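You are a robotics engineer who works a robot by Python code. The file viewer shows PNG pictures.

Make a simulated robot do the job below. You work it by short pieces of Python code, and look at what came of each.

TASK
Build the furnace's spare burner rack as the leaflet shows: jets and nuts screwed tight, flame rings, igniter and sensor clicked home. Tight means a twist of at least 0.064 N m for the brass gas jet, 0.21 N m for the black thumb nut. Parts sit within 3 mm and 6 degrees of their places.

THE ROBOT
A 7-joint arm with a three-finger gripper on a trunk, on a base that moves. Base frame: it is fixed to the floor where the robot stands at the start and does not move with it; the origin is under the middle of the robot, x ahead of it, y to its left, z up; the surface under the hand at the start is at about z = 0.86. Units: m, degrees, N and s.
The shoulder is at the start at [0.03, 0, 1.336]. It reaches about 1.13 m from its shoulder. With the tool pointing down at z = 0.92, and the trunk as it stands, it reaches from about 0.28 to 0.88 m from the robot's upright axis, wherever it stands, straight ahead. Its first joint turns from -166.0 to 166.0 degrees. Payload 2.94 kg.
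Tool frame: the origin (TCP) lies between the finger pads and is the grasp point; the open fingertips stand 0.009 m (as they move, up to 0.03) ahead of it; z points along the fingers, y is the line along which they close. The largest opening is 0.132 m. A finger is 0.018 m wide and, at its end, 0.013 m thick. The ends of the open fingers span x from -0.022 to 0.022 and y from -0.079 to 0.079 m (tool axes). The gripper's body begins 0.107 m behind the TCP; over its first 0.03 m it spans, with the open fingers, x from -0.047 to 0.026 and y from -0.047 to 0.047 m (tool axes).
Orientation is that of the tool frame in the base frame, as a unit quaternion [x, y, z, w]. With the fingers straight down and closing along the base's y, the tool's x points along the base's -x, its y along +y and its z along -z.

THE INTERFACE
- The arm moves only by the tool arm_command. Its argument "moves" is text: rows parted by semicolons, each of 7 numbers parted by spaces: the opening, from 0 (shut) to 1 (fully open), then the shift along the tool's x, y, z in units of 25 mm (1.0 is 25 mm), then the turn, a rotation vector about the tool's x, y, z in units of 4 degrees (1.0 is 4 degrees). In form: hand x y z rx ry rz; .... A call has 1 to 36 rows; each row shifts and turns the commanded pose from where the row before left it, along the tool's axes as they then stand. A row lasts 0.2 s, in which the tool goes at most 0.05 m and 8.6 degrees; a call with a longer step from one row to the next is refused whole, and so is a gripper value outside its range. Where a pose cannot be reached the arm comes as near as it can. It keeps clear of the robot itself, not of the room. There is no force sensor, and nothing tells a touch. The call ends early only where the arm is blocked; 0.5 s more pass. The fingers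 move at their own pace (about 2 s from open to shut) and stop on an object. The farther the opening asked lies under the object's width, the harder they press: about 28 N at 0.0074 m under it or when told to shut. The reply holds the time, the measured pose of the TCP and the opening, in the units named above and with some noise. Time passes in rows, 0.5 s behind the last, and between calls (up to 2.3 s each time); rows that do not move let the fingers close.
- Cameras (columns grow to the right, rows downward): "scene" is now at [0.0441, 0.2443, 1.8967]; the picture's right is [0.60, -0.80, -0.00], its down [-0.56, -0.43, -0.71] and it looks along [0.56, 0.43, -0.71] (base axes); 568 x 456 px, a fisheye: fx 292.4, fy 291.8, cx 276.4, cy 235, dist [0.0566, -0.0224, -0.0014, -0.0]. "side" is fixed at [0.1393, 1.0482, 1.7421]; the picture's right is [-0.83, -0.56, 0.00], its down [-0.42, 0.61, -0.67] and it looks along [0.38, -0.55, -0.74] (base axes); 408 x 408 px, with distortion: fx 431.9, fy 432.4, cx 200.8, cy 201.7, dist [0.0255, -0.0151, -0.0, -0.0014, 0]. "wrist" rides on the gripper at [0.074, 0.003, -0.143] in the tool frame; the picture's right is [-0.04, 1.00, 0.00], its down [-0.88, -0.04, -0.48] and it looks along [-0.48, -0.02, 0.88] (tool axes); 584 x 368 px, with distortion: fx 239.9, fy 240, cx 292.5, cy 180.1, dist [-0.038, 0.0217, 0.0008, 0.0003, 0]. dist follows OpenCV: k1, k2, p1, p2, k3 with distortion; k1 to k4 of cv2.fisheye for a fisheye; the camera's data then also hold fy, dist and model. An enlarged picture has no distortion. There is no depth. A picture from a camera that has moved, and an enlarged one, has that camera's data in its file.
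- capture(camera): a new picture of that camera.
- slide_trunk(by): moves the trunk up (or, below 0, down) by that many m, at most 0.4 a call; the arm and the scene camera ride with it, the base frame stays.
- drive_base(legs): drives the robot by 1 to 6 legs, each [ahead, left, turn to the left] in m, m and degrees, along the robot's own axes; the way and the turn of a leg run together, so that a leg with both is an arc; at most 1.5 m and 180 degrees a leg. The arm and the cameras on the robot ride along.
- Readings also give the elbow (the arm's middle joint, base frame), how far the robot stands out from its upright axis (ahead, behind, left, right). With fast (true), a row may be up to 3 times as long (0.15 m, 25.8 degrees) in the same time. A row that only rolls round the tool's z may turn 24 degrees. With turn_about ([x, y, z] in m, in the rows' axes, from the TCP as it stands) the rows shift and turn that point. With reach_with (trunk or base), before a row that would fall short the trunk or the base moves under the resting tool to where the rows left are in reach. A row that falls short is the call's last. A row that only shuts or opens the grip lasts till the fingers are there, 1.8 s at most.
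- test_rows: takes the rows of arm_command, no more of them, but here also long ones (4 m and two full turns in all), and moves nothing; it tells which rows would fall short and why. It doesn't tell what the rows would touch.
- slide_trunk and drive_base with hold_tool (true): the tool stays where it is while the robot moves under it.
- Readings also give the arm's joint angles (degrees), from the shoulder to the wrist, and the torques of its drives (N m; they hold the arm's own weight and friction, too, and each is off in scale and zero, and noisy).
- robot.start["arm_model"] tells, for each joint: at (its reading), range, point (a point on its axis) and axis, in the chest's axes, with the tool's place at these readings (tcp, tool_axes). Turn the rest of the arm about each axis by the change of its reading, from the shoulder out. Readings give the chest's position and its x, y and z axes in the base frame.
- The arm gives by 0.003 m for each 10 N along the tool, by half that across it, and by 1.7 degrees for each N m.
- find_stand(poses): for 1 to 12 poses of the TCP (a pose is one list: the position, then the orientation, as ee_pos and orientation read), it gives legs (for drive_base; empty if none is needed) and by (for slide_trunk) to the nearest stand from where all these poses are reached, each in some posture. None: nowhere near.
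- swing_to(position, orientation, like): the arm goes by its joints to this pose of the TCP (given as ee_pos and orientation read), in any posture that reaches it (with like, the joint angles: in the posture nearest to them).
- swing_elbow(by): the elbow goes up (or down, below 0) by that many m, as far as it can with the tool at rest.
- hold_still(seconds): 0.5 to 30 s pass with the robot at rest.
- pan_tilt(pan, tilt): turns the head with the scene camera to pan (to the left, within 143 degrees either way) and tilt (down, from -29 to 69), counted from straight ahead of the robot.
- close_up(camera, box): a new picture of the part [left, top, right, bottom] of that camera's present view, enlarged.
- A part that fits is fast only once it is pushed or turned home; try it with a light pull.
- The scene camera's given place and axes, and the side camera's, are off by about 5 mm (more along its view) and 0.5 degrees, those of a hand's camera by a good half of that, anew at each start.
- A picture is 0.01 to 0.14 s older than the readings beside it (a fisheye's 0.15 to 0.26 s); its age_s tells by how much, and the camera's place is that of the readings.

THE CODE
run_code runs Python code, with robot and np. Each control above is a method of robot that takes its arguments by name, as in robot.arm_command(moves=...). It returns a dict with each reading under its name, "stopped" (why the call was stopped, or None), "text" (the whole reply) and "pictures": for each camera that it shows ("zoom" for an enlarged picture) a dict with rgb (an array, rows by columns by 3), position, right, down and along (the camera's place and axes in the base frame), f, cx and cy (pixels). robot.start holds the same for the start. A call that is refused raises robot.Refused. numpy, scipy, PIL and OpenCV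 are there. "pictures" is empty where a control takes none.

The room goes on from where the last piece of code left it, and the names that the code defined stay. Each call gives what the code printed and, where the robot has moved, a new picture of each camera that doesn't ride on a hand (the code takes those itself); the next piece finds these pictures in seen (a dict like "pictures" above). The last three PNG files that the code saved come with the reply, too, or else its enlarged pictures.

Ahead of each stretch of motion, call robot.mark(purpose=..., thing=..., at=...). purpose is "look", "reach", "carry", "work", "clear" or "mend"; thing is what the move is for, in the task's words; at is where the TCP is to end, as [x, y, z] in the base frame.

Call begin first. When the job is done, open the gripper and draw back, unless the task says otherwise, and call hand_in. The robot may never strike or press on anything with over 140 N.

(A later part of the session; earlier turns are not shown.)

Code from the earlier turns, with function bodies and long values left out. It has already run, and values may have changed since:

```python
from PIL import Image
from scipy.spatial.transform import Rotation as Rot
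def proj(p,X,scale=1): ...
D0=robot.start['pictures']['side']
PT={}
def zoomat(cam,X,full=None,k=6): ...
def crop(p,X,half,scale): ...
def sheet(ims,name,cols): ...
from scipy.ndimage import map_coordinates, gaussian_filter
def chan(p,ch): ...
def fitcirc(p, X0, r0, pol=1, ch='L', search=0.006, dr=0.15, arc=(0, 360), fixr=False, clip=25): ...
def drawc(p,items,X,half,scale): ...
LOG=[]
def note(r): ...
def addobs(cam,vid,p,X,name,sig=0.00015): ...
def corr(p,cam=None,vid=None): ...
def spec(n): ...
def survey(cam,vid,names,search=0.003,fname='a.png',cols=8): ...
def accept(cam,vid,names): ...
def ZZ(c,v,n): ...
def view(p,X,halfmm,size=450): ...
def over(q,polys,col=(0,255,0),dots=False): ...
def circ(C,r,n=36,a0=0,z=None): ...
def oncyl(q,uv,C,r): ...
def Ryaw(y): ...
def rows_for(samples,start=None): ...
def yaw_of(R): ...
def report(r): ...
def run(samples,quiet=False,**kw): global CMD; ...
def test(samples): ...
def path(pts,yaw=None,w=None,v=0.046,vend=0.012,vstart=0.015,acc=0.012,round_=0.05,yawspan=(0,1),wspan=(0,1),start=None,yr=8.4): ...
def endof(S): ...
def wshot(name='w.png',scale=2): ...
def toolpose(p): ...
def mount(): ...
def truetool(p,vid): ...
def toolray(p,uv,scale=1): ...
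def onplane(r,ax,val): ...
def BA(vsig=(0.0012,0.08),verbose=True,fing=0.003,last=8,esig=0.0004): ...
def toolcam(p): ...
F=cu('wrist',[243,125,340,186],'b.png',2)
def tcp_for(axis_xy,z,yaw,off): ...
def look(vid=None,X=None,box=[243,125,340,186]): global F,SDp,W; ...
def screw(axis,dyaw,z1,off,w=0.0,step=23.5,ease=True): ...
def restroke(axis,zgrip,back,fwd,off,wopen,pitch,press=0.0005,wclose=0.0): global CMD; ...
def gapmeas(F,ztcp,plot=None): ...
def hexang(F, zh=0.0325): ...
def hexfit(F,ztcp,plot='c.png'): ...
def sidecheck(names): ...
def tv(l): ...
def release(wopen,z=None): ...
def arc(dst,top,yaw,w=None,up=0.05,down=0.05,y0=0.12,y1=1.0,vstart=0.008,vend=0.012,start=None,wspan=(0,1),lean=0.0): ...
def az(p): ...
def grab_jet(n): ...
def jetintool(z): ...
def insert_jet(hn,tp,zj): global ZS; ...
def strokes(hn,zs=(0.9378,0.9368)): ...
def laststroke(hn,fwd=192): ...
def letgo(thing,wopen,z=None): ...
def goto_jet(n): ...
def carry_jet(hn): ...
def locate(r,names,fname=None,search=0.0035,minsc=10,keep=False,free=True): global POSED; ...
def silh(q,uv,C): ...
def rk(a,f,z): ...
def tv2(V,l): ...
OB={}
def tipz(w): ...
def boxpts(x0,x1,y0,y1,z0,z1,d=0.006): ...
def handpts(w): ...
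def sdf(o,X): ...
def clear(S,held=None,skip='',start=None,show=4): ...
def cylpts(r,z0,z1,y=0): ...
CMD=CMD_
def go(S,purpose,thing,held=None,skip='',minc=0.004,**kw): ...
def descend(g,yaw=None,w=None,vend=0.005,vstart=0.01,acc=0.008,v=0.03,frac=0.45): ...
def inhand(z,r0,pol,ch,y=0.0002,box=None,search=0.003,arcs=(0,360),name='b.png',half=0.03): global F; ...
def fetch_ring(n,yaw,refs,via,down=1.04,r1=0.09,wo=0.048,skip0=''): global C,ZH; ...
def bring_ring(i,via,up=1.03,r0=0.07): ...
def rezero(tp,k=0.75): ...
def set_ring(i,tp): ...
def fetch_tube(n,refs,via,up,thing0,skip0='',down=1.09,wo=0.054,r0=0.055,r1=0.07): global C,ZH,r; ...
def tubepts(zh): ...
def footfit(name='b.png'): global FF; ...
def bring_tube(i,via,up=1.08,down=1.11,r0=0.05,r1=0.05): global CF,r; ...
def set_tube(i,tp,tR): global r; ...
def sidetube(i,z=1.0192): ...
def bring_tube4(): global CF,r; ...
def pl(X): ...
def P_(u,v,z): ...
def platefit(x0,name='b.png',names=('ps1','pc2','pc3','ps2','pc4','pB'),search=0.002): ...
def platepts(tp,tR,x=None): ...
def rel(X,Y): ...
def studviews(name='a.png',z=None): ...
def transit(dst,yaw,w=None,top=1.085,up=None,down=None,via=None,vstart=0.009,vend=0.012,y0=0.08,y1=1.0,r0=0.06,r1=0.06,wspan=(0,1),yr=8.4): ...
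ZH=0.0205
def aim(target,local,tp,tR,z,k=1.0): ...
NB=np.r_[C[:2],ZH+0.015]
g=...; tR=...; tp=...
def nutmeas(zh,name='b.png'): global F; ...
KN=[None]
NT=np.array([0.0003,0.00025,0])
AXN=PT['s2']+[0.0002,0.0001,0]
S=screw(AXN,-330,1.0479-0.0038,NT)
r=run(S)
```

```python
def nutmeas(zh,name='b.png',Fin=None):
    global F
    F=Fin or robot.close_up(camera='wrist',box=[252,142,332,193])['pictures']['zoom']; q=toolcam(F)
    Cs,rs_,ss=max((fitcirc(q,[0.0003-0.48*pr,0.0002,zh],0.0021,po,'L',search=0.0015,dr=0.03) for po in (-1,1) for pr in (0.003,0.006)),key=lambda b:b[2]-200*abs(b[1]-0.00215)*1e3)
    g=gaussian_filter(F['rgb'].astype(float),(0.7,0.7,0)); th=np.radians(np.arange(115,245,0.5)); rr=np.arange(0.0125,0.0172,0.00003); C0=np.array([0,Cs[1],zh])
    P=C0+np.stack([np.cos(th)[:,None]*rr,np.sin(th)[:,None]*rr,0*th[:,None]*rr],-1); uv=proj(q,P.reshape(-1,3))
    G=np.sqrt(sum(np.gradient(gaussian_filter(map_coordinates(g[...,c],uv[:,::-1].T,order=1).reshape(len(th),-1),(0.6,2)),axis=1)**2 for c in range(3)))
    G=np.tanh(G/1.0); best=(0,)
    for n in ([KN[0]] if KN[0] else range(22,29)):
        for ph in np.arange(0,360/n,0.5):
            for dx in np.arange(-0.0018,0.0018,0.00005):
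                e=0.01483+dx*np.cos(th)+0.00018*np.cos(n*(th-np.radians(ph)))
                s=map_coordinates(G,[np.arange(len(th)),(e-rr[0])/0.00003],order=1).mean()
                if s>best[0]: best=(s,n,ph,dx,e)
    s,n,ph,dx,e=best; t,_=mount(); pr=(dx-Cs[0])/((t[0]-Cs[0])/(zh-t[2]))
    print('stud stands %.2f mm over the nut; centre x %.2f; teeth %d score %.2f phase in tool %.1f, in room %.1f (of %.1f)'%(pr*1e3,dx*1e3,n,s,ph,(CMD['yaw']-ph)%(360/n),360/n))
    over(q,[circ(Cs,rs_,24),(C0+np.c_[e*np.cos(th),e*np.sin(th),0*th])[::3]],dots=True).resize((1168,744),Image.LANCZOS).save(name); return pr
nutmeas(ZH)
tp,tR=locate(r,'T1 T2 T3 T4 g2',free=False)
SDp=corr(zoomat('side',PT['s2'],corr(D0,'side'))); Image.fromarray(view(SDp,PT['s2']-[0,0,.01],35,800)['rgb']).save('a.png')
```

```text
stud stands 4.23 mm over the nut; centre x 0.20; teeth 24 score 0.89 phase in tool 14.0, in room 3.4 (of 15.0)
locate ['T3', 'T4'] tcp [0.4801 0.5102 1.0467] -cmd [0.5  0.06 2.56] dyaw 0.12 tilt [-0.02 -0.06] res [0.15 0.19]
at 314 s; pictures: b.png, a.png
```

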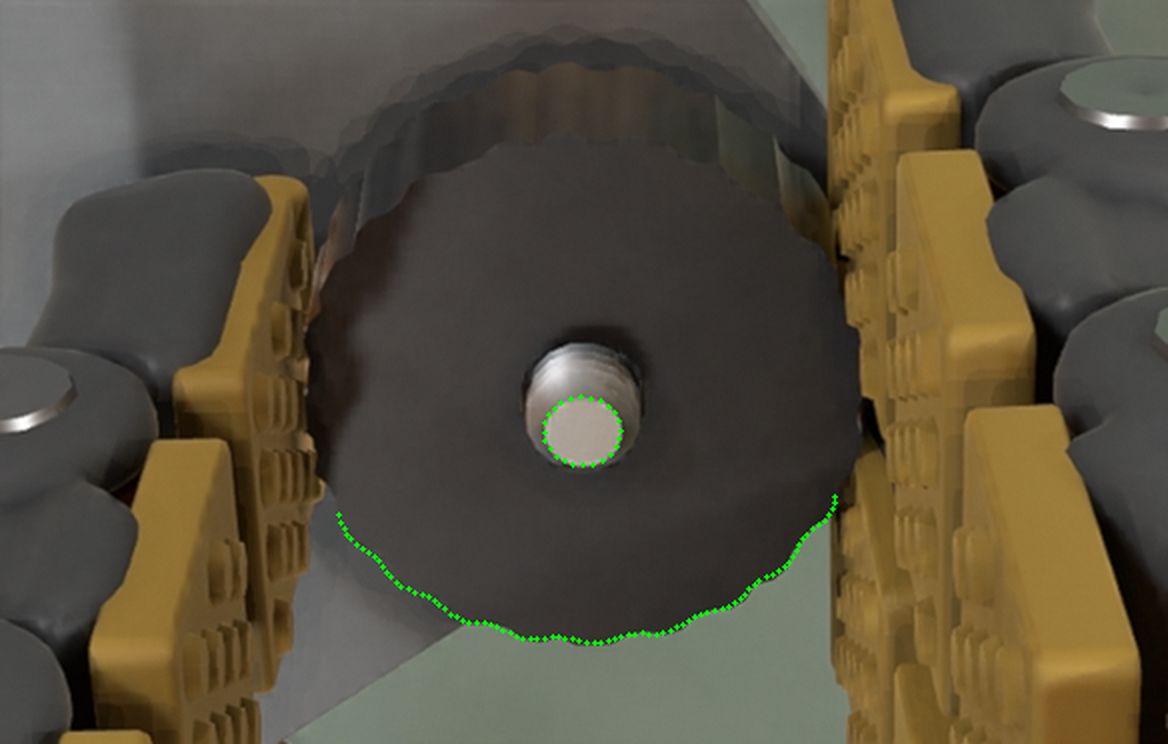

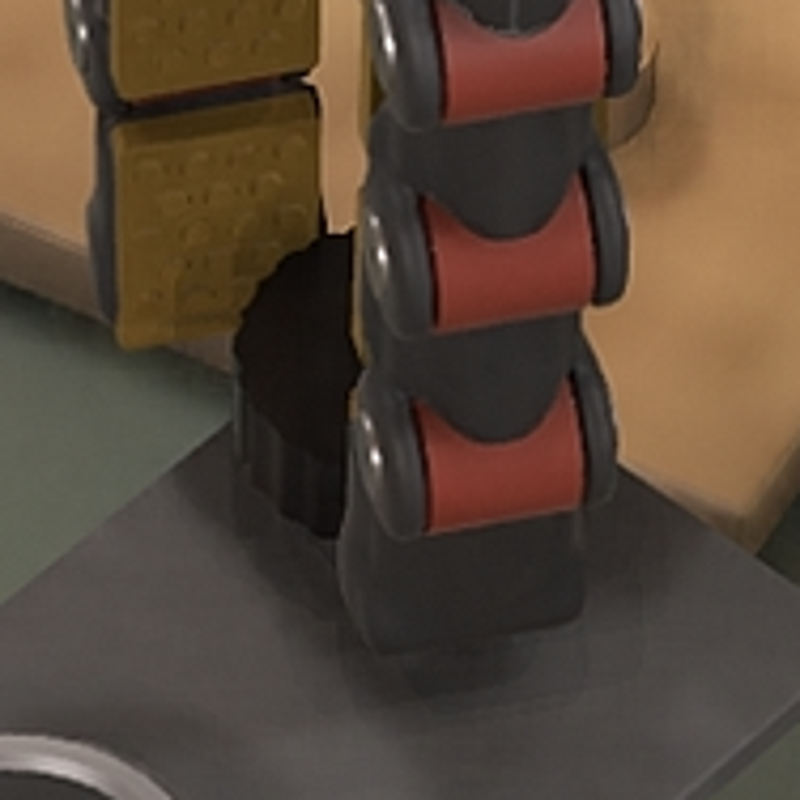

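```python
KN[0]=24
def nutstroke(axis,z,back,fwd,press=0.0005):
    global r
    S=restroke(axis,z,back,fwd,NT,0.037,0.00125,press=press)
    robot.mark(purpose='work',thing='black thumb nut',at=S[-1][0].tolist())
    r=run(S); return nutmeas(ZH)
pr=nutstroke(AXN,1.0467,300,300)
tp,tR=locate(r,'T3 T4',free=False)
assert pr>0.0047
pr=nutstroke(AXN,1.0457,300,300)
tp,tR=locate(r,'T3 T4',free=False)
```

```text
t=322.5 stop=None ee=[0.4797, 0.509, 1.0465] d_mm=[ 0.1 -1.2  1.3] dyaw=-0.46 tilt=[-0.12 -0.3 ] w=0.0295 q=[-32.6, 10.7, 37.4, 107.1, -0.5, 24.9, 166.3] tq=[-4.72, -30.13, -14.81, -10.19, 0.34, -0.87, 0.08]
stud stands 5.05 mm over the nut; centre x 1.15; teeth 24 score 0.83 phase in tool 12.5, in room 4.9 (of 15.0)
locate ['T3', 'T4'] tcp [0.4797 0.5095 1.0462] -cmd [ 0.13 -0.62  1.04] dyaw -0.26 tilt [-0.12 -0.27] res [0.12 0.12]
t=330.8 stop=None ee=[0.4798, 0.51, 1.0456] d_mm=[ 0.2 -0.2  1.4] dyaw=-0.35 tilt=[-0.48 -0.33] w=0.0295 q=[-32.5, 10.2, 38.6, 106.1, -0.3, 25.3, 165.7] tq=[-2.21, -29.15, -15.88, -10.78, 0.14, -0.74, -0.07]
stud stands 5.85 mm over the nut; centre x 0.85; teeth 24 score 0.88 phase in tool 12.5, in room 4.9 (of 15.0)
locate ['T3', 'T4'] tcp [0.4796 0.5095 1.0449] -cmd [ 0.03 -0.68  0.73] dyaw -0.15 tilt [-0.22 -0.2 ] res [0.2 0.2]
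at 331 s; pictures: scene, side, b.png
```

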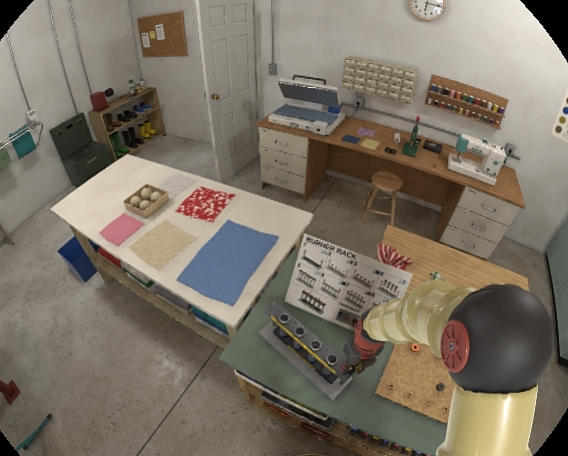

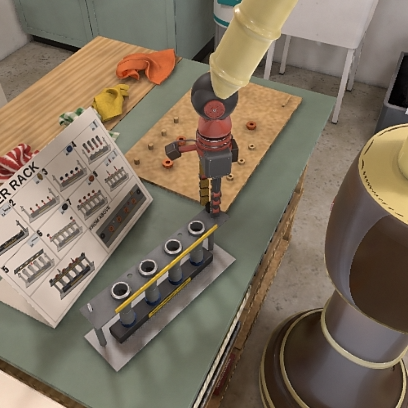

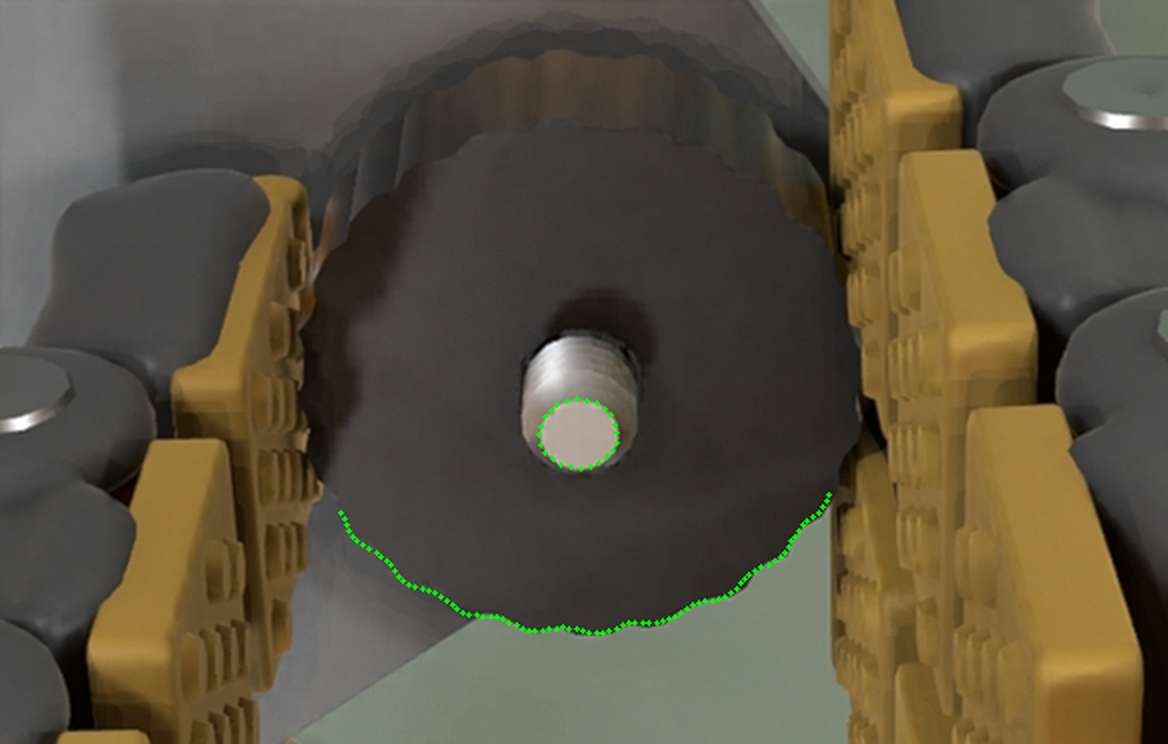

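```python
pr=nutstroke(AXN,1.0447,300,187,press=0.0002)
tp,tR=locate(r,'T1 T2 T3 T4',free=False)
SDp=corr(zoomat('side',PT['s2'],corr(D0,'side'))); Image.fromarray(view(SDp,PT['s2']-[0,0,.01],35,800)['rgb']).save('a.png')
```

```text
t=338.1 stop=None ee=[0.4804, 0.5089, 1.0451] d_mm=[ 0.2 -1.   1.2] dyaw=-0.08 tilt=[-0.25 -0.07] w=0.0287 q=[-32.3, 9.9, 39.1, 105.8, 0.2, 25.2, 52.0] tq=[-5.15, -27.97, -15.22, -9.68, 0.35, -0.23, 0.15]
stud stands 6.24 mm over the nut; centre x 0.70; teeth 24 score 0.89 phase in tool 13.5, in room 11.9 (of 15.0)
locate ['T3', 'T4'] tcp [0.481  0.5097 1.045 ] -cmd [ 0.81 -0.21  1.13] dyaw 0.04 tilt [-0.38 -0.12] res [0.12 0.14]
at 338 s; pictures: scene, side, b.png, a.png
```

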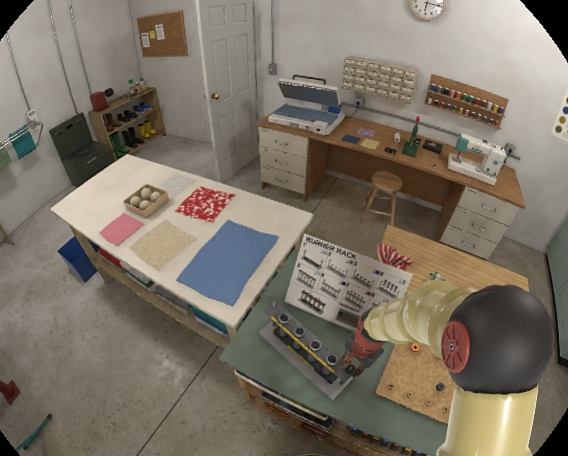

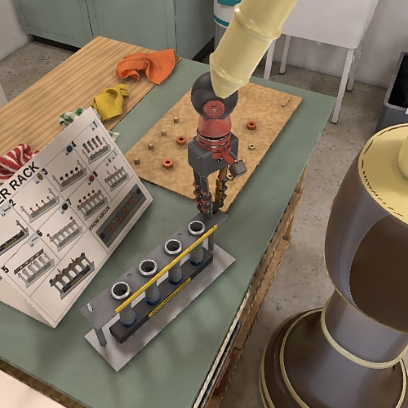

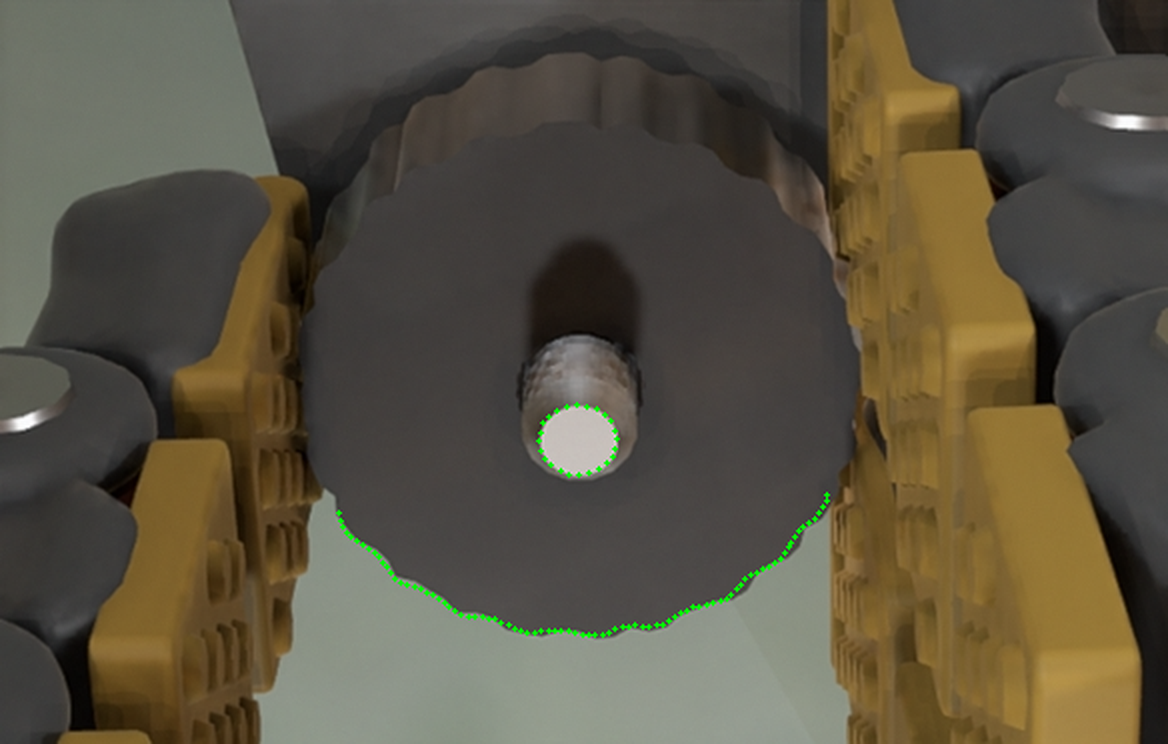

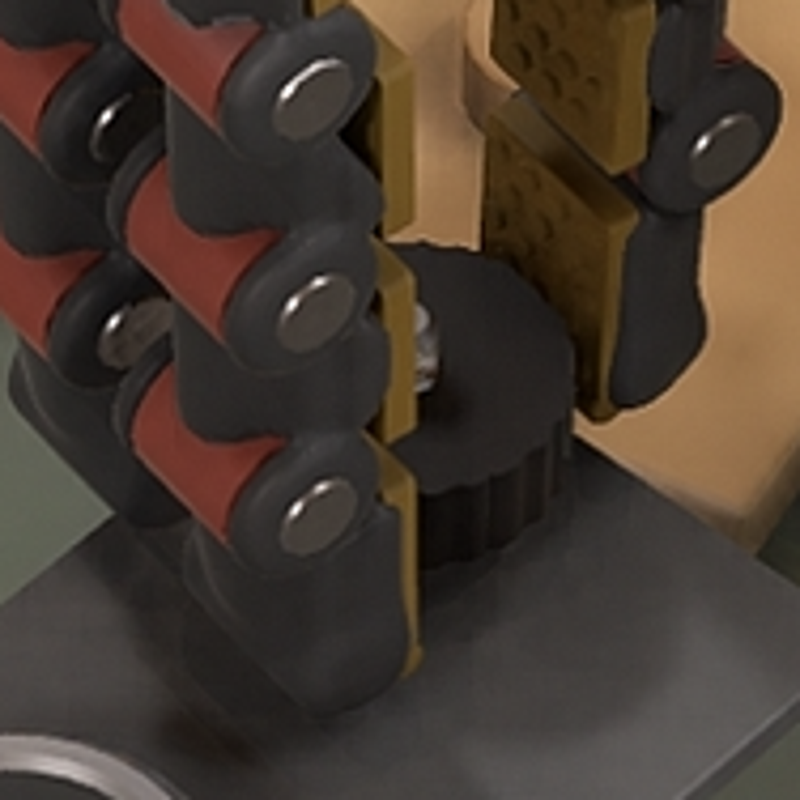

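```python
S=screw(AXN,-22.5,CMD['p'][2],NT,step=8,ease=False)
robot.mark(purpose='work',thing='black thumb nut',at=S[-1][0].tolist())
r=run(S); nutmeas(ZH); tp,tR=locate(r,'T1 T2 T3 T4',free=False)
```

```text
t=339.1 stop=None ee=[0.4801, 0.5089, 1.0451] d_mm=[ 0.1 -0.9  1.2] dyaw=-0.08 tilt=[-0.26 -0.02] w=0.0287 q=[-32.4, 9.9, 39.1, 105.8, 0.0, 25.2, 74.7] tq=[-5.03, -28.83, -14.74, -8.91, 0.41, -0.52, -0.06]
stud stands 6.41 mm over the nut; centre x 0.70; teeth 24 score 0.88 phase in tool 13.5, in room 4.4 (of 15.0)
locate ['T3', 'T4'] tcp [0.4808 0.5095 1.0446] -cmd [ 0.72 -0.31  0.72] dyaw 0.14 tilt [-0.36 -0.04] res [0.18 0.19]
at 339 s; pictures: scene, side, b.png
```

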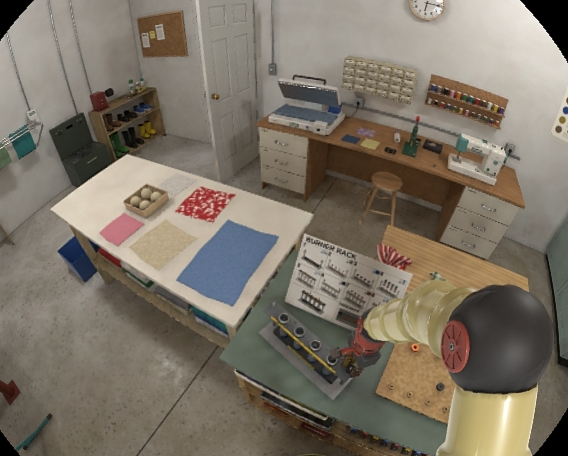

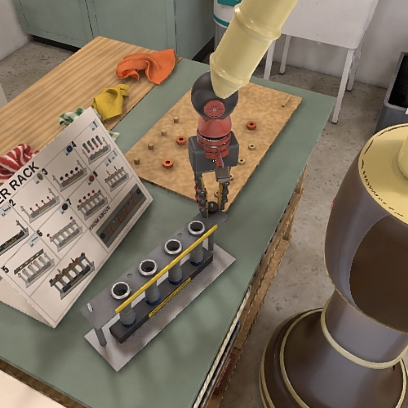

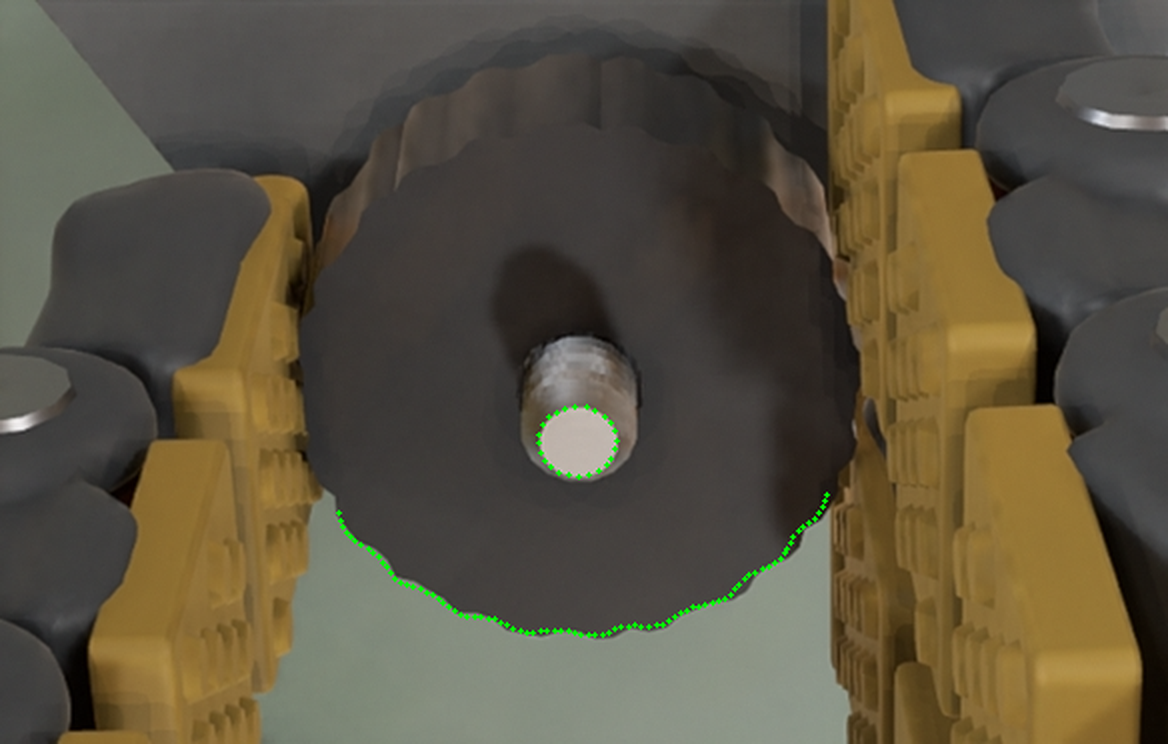

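```python
AXN=AXN+[0.0005,-0.0004,0]
S=screw(AXN,-90,CMD['p'][2]-0.0002,NT)
robot.mark(purpose='work',thing='black thumb nut',at=S[-1][0].tolist())
r=run(S); nutmeas(ZH); tp,tR=locate(r,'T3 T4',free=False)
```

```text
t=340.4 stop=None ee=[0.4782, 0.511, 1.0445] d_mm=[-1.9  1.2  0.8] dyaw=-0.24 tilt=[-0.15  0.06] w=0.0287 q=[-32.3, 9.8, 39.3, 105.8, 0.4, 25.1, 164.4] tq=[-0.94, -27.94, -15.91, -9.75, 0.01, -0.69, -0.12]
stud stands 6.50 mm over the nut; centre x 0.50; teeth 24 score 0.85 phase in tool 12.0, in room 5.9 (of 15.0)
locate ['T3', 'T4'] tcp [0.4799 0.5097 1.0439] -cmd [-0.21 -0.06  0.23] dyaw -0.12 tilt [-0.14  0.18] res [0.12 0.15]
at 340 s; pictures: scene, side, b.png
```

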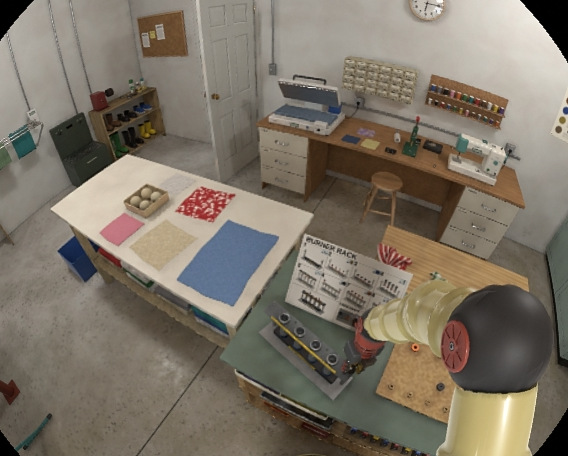

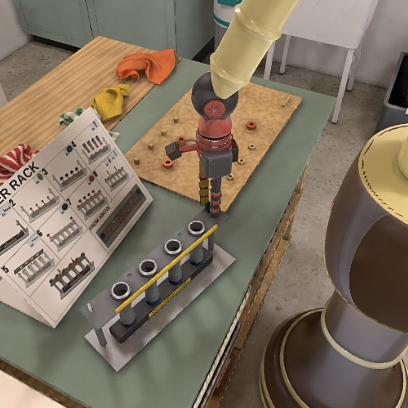

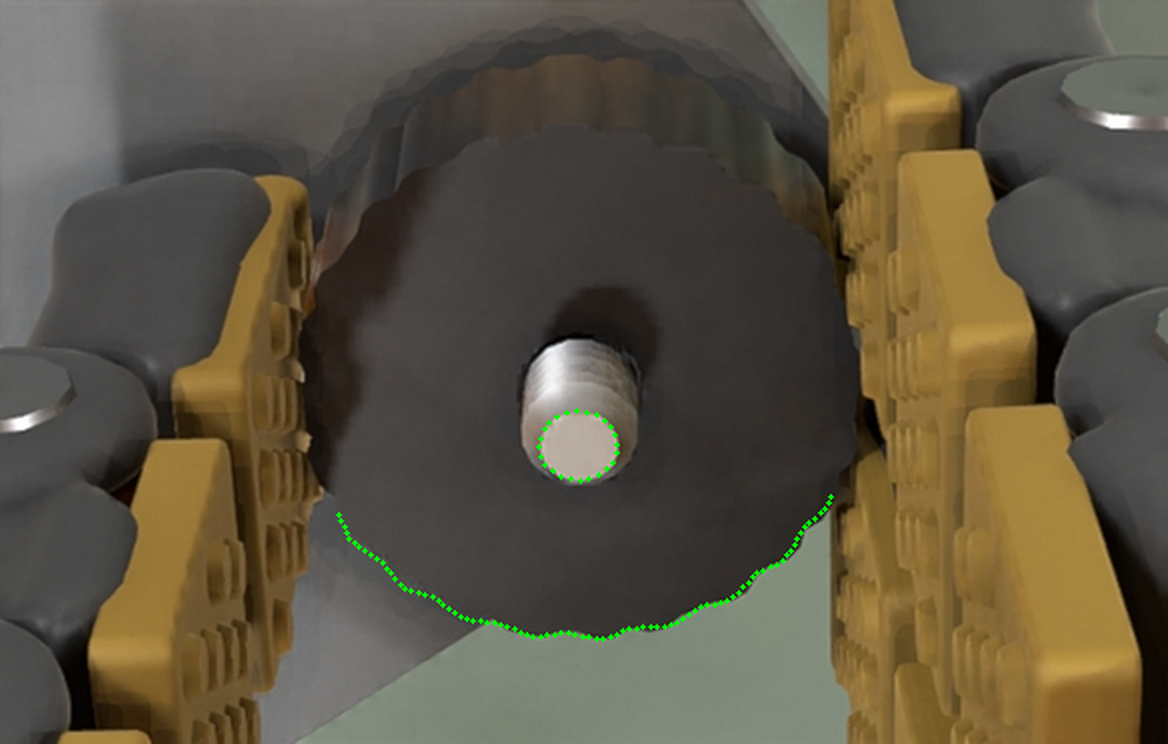

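```python
pr=nutstroke(AXN,1.0441,300,247.5,press=0.0002)
tp,tR=locate(r,'T1 T2 T3 T4',free=False)
```

```text
t=348.4 stop=None ee=[0.4802, 0.5104, 1.0448] d_mm=[-0.1  0.9  1.8] dyaw=0.49 tilt=[-0.32 -0.03] w=0.0287 q=[-32.2, 9.8, 39.5, 105.5, 0.4, 25.3, 111.2] tq=[2.16, -28.96, -15.43, -10.44, 0.01, -0.33, 0.43]
stud stands 7.81 mm over the nut; centre x -0.05; teeth 24 score 0.87 phase in tool 1.5, in room 8.9 (of 15.0)
locate ['T4'] tcp [0.4807 0.5103 1.0445] -cmd [0.41 0.79 1.46] dyaw 0.43 tilt [-0.34 -0.01] res [0.01]
at 348 s; pictures: scene, side, b.png
```

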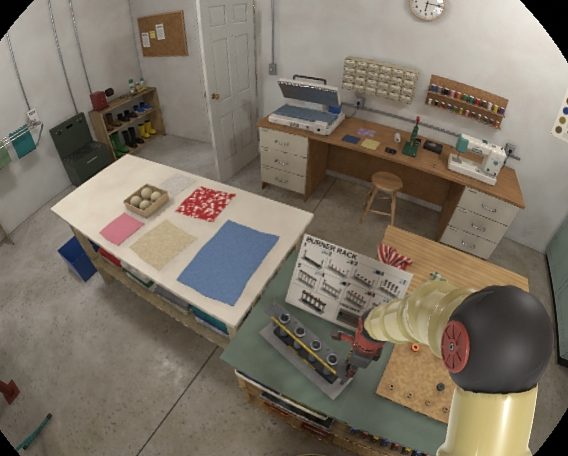

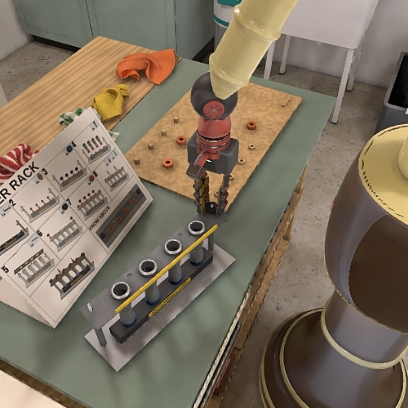

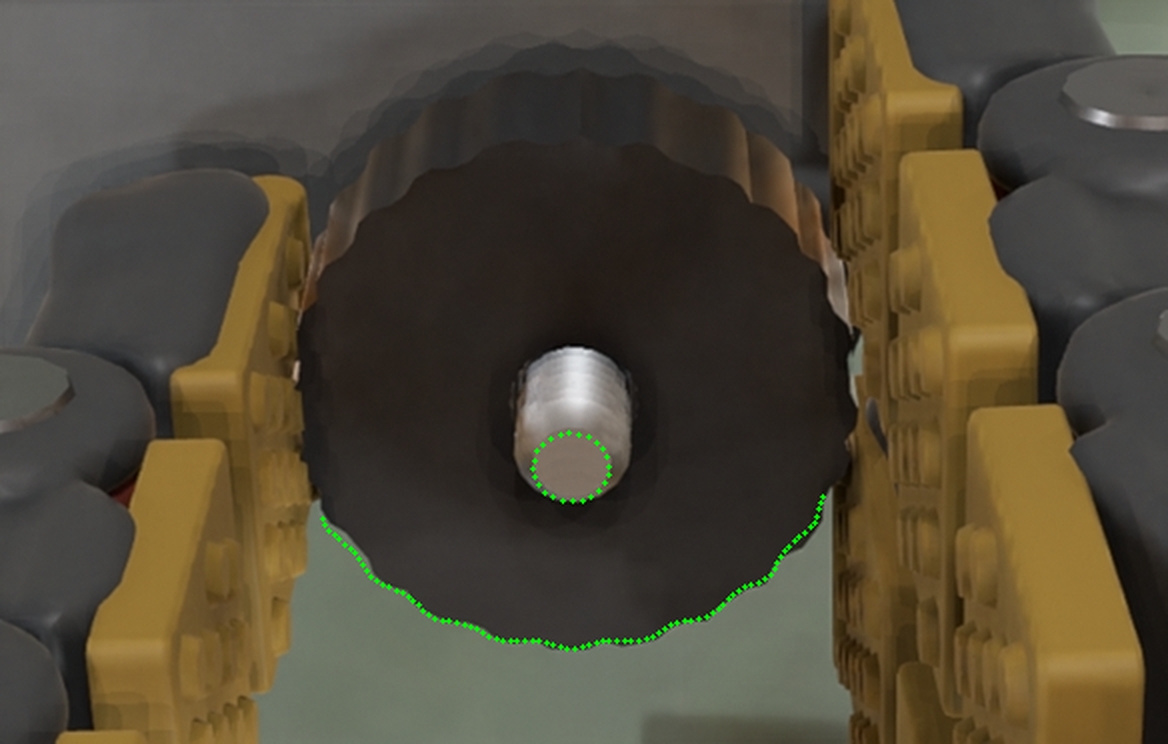

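```python
S=screw(AXN,-7.5,CMD['p'][2],NT,step=4,ease=False)
robot.mark(purpose='work',thing='black thumb nut',at=S[-1][0].tolist())
r=run(S); nutmeas(ZH); tp,tR=locate(r,'T1 T2 T3 T4',free=False)
```

```text
t=349.3 stop=None ee=[0.4802, 0.5105, 1.0446] d_mm=[-0.1  1.   1.6] dyaw=0.60 tilt=[-0.32 -0.01] w=0.0287 q=[-32.2, 9.8, 39.5, 105.5, 0.6, 25.3, 118.3] tq=[1.31, -30.39, -15.61, -10.67, -0.56, -1.1, 0.88]
stud stands -1.73 mm over the nut; centre x -0.35; teeth 24 score 0.84 phase in tool 1.0, in room 1.9 (of 15.0)
locate ['T4'] tcp [0.4807 0.5103 1.0441] -cmd [0.47 0.83 1.08] dyaw 0.65 tilt [-0.42  0.07] res [0.01]
at 349 s; pictures: scene, side, b.png
```

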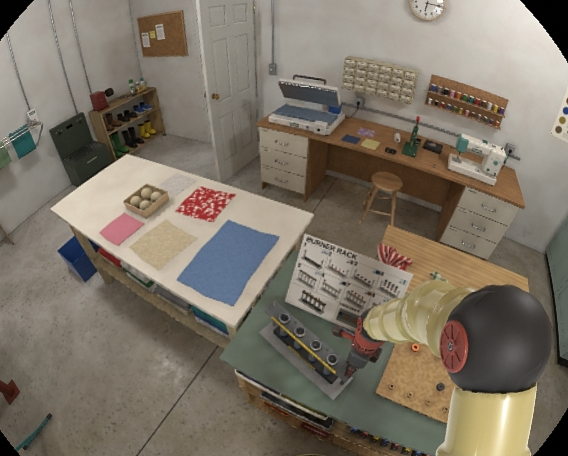

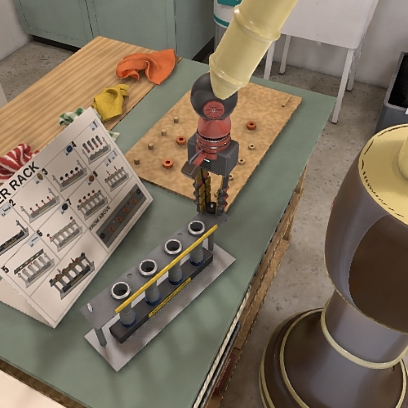

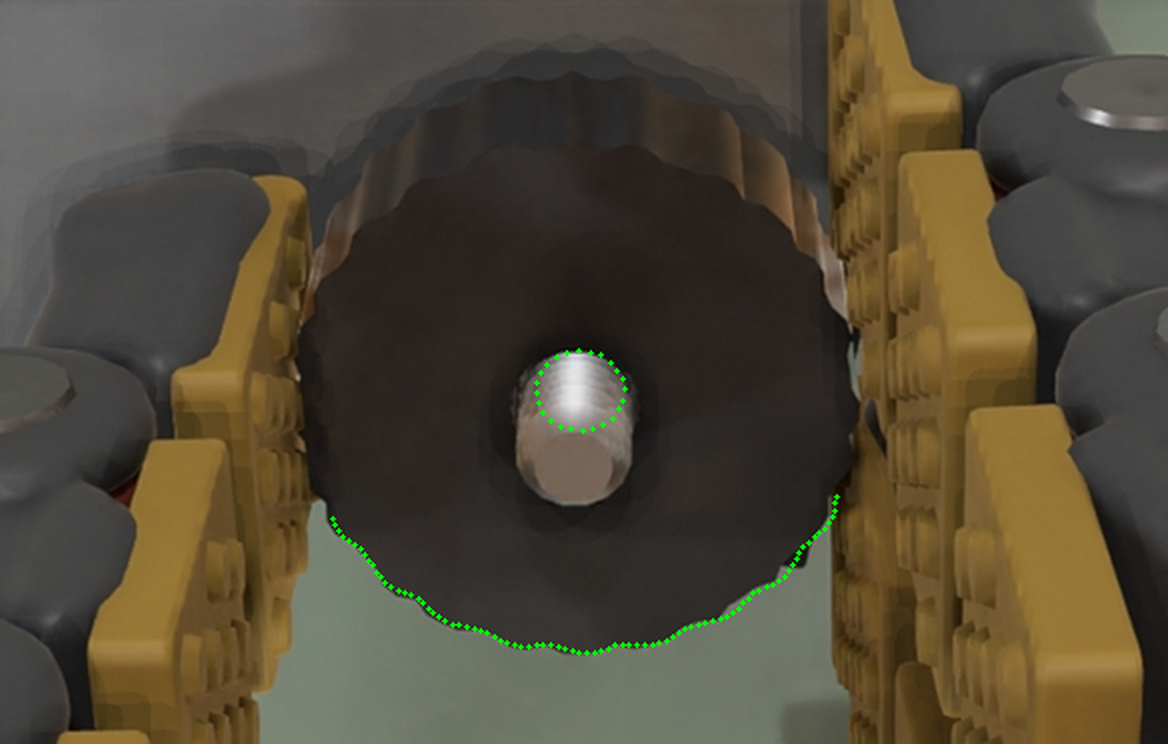

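```python
sheet([sidetube(i) for i in (1,2,3)],'a.png',3)
for l in LOG:
    if 'cmd' in l and l['width']<0.016 and l['ee_pos'][1]>0.5 and l['ee_pos'][2]<0.945:
        R=Rot.from_quat(l['orientation']).as_matrix(); print(l['time'],l['joint angles'][6],l['joint torques'][6],round((yaw_of(R)-l['cmd']['yaw']+180)%360-180,2),l['width'])
t7=np.array([l['joint torques'][6] for l in LOG if l['time']<290]); print(t7.mean(),t7.std())
```

```text
tube 1 top off (side cam) [-0.3999  0.038 ] 13.58 39
tube 2 top off (side cam) [ 0.0392 -0.4712] 13.59 40
tube 3 top off (side cam) [-0.1694 -0.0157] 13.55 39
13.2 -162.6 0.1 -0.08 0.0134
13.8 -162.5 -0.17 -0.08 0.0134
15.8 -2.7 0.02 0.13 0.0134
17.8 165.2 -0.16 0.34 0.0134
26.0 165.2 -0.19 -0.23 0.0134
34.4 165.2 -0.05 0.08 0.0134
41.7 45.1 0.15 0.39 0.014
42.5 64.9 -0.13 0.34 0.014
53.6 -164.9 0.09 0.31 0.014
57.1 164.5 -0.01 0.33 0.014
65.2 165.4 0.0 0.07 0.014
73.7 166.0 -0.03 -0.03 0.014
80.9 57.9 -0.17 0.01 0.014
93.1 -165.2 0.1 -0.0 0.0138
96.6 164.6 -0.08 -0.0 0.0134
104.6 164.9 -0.02 -0.42 0.0141
112.9 164.5 -0.14 -0.06 0.0138
120.0 56.6 0.11 0.15 0.0139
135.9 -164.7 0.05 0.03 0.0139
139.6 164.6 -0.03 0.15 0.0138
147.7 165.0 0.03 -0.0 0.0142
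156.3 164.7 0.0 0.09 0.0135
163.5 56.4 0.08 0.51 0.0139
-0.010476190476190476 0.08774835179438066
at 349 s; pictures: a.png
```

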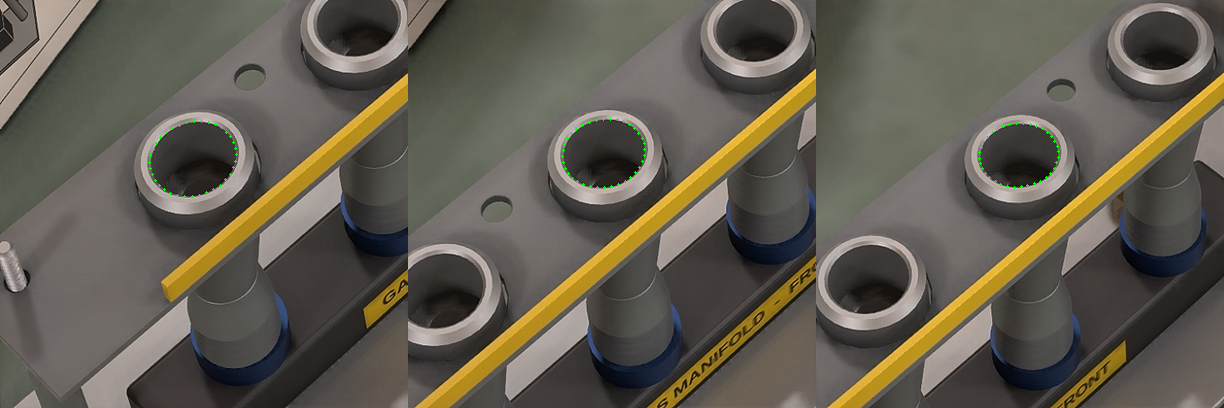

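```python
r=letgo('black thumb nut',0.037); report(r)
nutmeas(ZH); tp,tR=locate(r,'T4',free=True)
sheet([sidetube(i) for i in (1,2,3)],'a.png',3)
```

```text
t=350.4 stop=None ee=[0.4799, 0.5095, 1.0436] d_mm=[-0.4 -0.   0.6] dyaw=-0.04 tilt=[-0.07 -0.41] w=0.0363 q=[-32.5, 9.8, 39.5, 105.5, -0.6, 25.2, 120.3] tq=[-1.18, -29.3, -15.57, -10.1, -0.2, -0.22, 0.03]
stud stands 7.88 mm over the nut; centre x -0.15; teeth 24 score 0.85 phase in tool 13.5, in room 4.4 (of 15.0)
locate ['T4'] tcp [0.4816 0.51   1.043 ] -cmd [ 1.3   0.53 -0.02] dyaw 0.15 tilt [-0.02 -0.21] res [0.02]
tube 1 top off (side cam) [-0.3981  0.0356] 13.58 39
tube 2 top off (side cam) [ 0.0366 -0.4762] 13.59 40
tube 3 top off (side cam) [-0.1672 -0.0075] 13.56 39
at 350 s; pictures: scene, side, b.png, a.png
```

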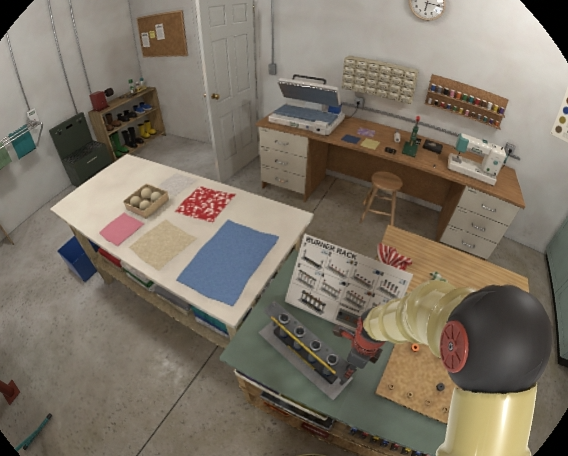

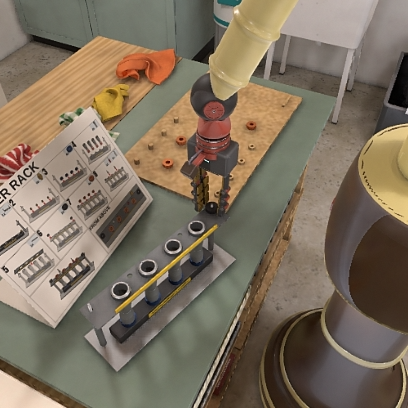

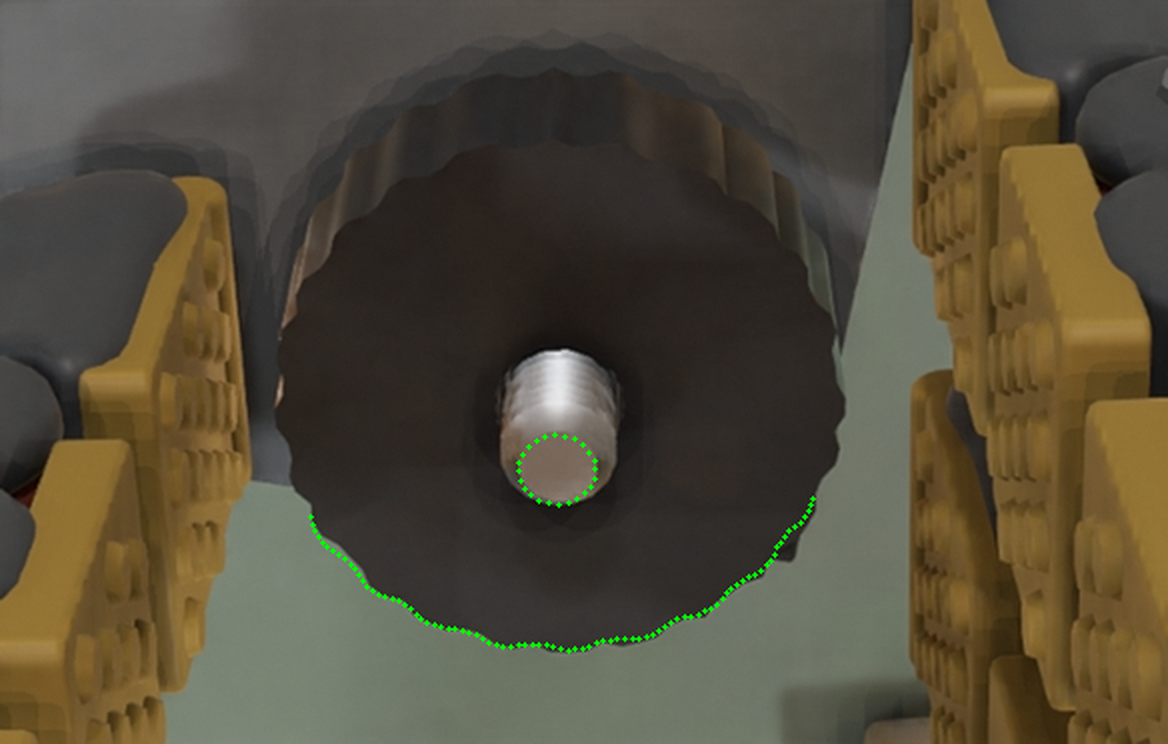

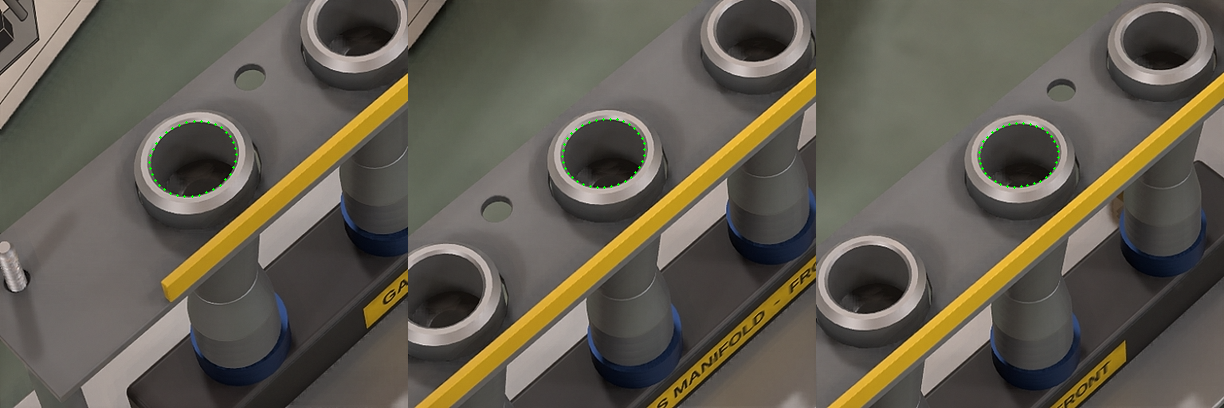

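```python
OB['N2']=('c',*PT['s2'][:2],.015,1.023)
yw=55.
hv=tcp_for(PT['n1'],0.945,yw,NT)
S=transit(hv,yw,w=0.042,up=1.115,down=1.04,r0=0.045,r1=0.06,y0=0.10,y1=0.97,wspan=(0.3,1),vend=0.008)
print(len(S)); print(test(S)[:300])
for s in S[:6]: print(np.round(s[0],4),round(s[1],1),s[2])
clear(S,skip='N2'); clear(S[3:],start=dict(p=S[2][0],yaw=S[2][1],w=S[2][2]))
g=tcp_for(PT['n1'],0.9048,yw,NT)
clear([(g,yw,0.042)],start=dict(p=hv,yaw=yw,w=0.042))
```

```text
20
every row is in reach
[0.4803 0.5095 1.0519] -87.1 0.037
[0.4803 0.5095 1.0663] -87.1 0.037
[0.4811 0.5079 1.086 ] -79.0 0.037
[0.4881 0.4943 1.105 ] -70.8 0.037
[0.5019 0.4678 1.1055] -62.6 0.037
[0.516  0.4407 1.0993] -54.4 0.037
clearance mm: [('plate', np.float64(8.6), 0), ('s2', np.float64(15.1), 0), ('s2post', np.float64(16.9), 0), ('lip', np.float64(26.9), 0)]
clearance mm: [('n1', np.float64(31.2), 16), ('s2', np.float64(34.7), 0), ('N2', np.float64(38.9), 0), ('hold3', np.float64(46.0), 16)]
clearance mm: [('n1', np.float64(5.8), 0), ('hold3', np.float64(26.9), 0), ('hold4', np.float64(51.4), 0), ('hold2', np.float64(71.4), 0)]
at 350 s; pictures: scene, side
```

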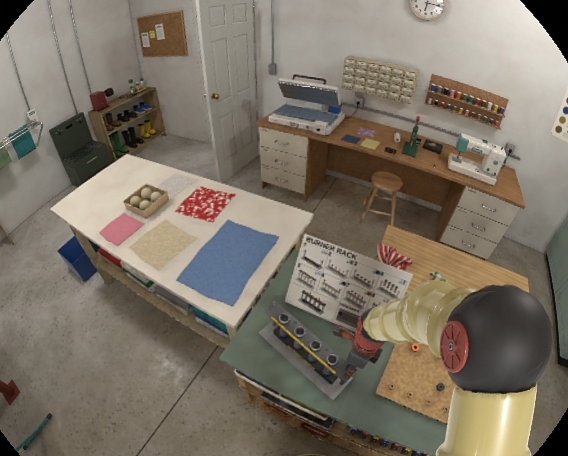

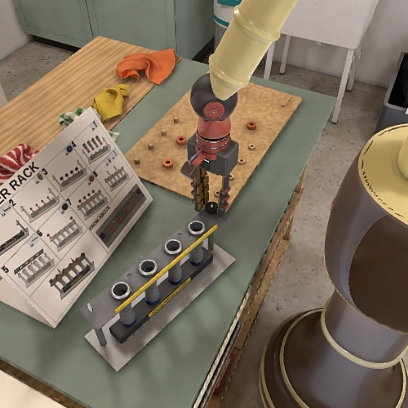

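```python
r=go(S,'reach','black thumb nut',skip='N2')
tp,tR=locate(r,'n1 o1 o2 o3',fname='a.png')
wshot('w.png')
print('nut in tool', (tR.T@(PT['n1']-tp)*1000).round(2))
```

```text
clearance mm: [('plate', np.float64(8.6), 0), ('s2', np.float64(15.1), 0), ('s2post', np.float64(16.9), 0), ('lip', np.float64(26.9), 0)]
t=354.8 stop=None ee=[0.6508, 0.1813, 0.9457] d_mm=[-0.1  0.6  0.7] dyaw=0.03 tilt=[ 0.   -0.26] w=0.0421 q=[9.0, 30.5, 38.0, 86.0, -0.5, 25.1, -63.4] tq=[0.22, -40.08, -16.81, -9.47, -0.11, -0.04, 0.04]
locate ['n1', 'o1'] tcp [0.6502 0.181  0.9443] -cmd [-0.74  0.26 -0.72] dyaw 0.14 tilt [-0.01 -0.41] res [0.05 0.05]
nut in tool [-0.26 -0.27 60.13]
at 355 s; pictures: scene, side, a.png, w.png
```

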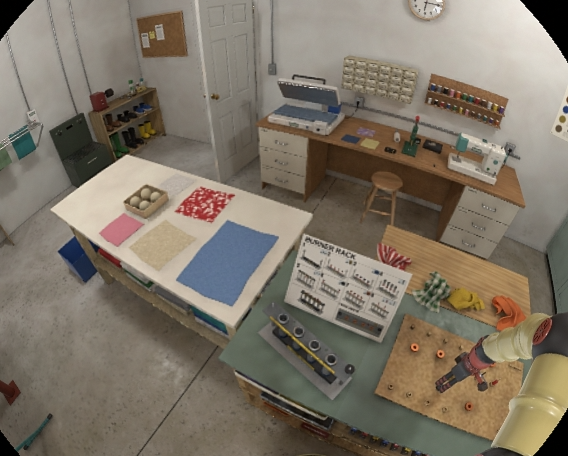

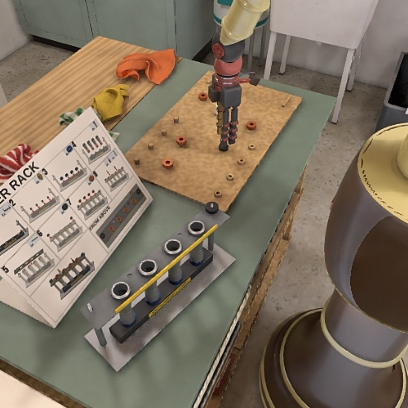

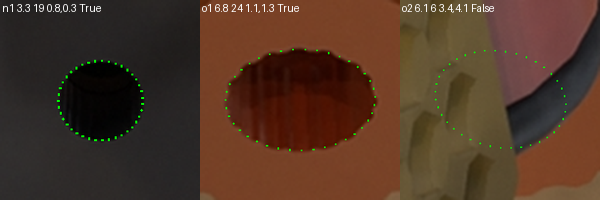

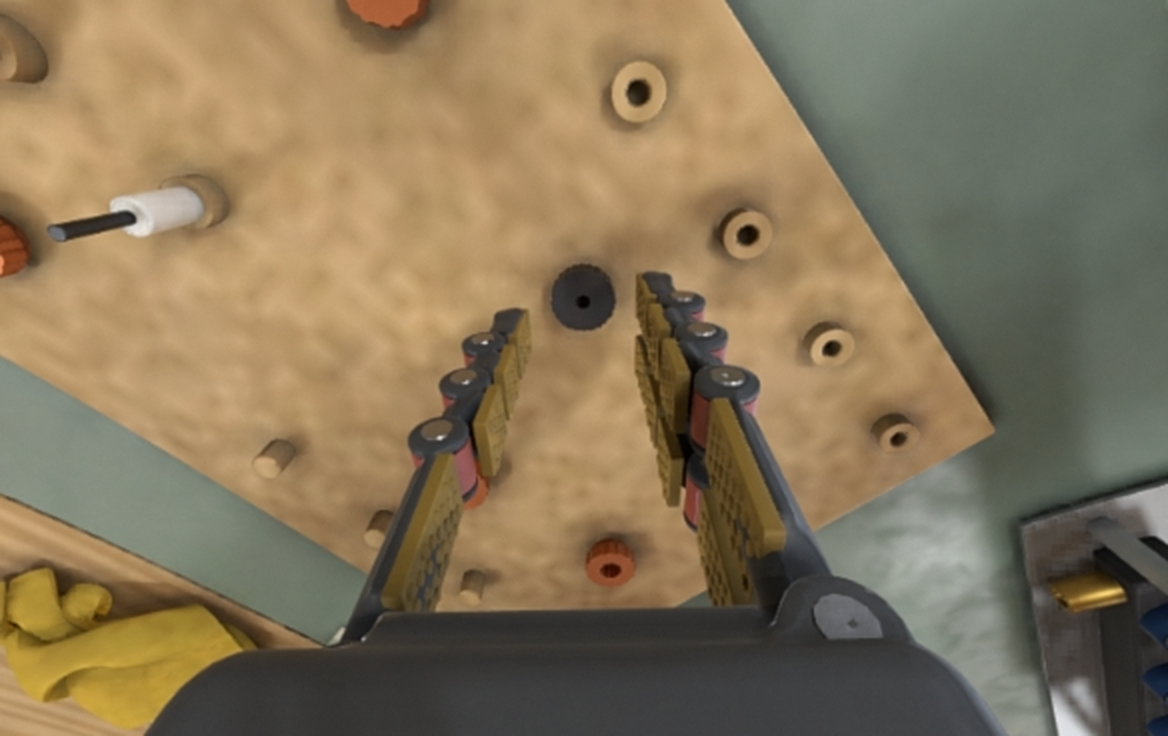

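```python
g=aim(PT['n1'],np.array([NT[0],NT[1],ZH]),tp,tR,PT['n1'][2],k=0.7); g[2]=0.9048
print(g)
S=descend(g); S+=[(g,yw,0.042),(g,yw,0.0)]
r=go(S,'reach','black thumb nut',skip='n1')
C=inhand(ZH,0.0032,1,'L')
wshot('w.png')
```

```text
[0.6514 0.1806 0.9048]
clearance mm: [('hold3', np.float64(27.2), 4), ('hold4', np.float64(51.6), 3), ('hold2', np.float64(71.8), 4), ('o2', np.float64(87.5), 3)]
t=357.7 stop=None ee=[0.6508, 0.182, 0.9052] d_mm=[-0.6  1.4  0.4] dyaw=-0.08 tilt=[-0.25 -0.26] w=0.0287 q=[8.9, 35.0, 38.9, 83.2, -0.7, 22.7, -63.0] tq=[-1.54, -40.62, -16.34, -8.75, -0.2, -0.01, 0.04]
in hand [-0.9   0.22 20.5 ] r 3.32 score 16
at 358 s; pictures: scene, side, b.png, w.png
```

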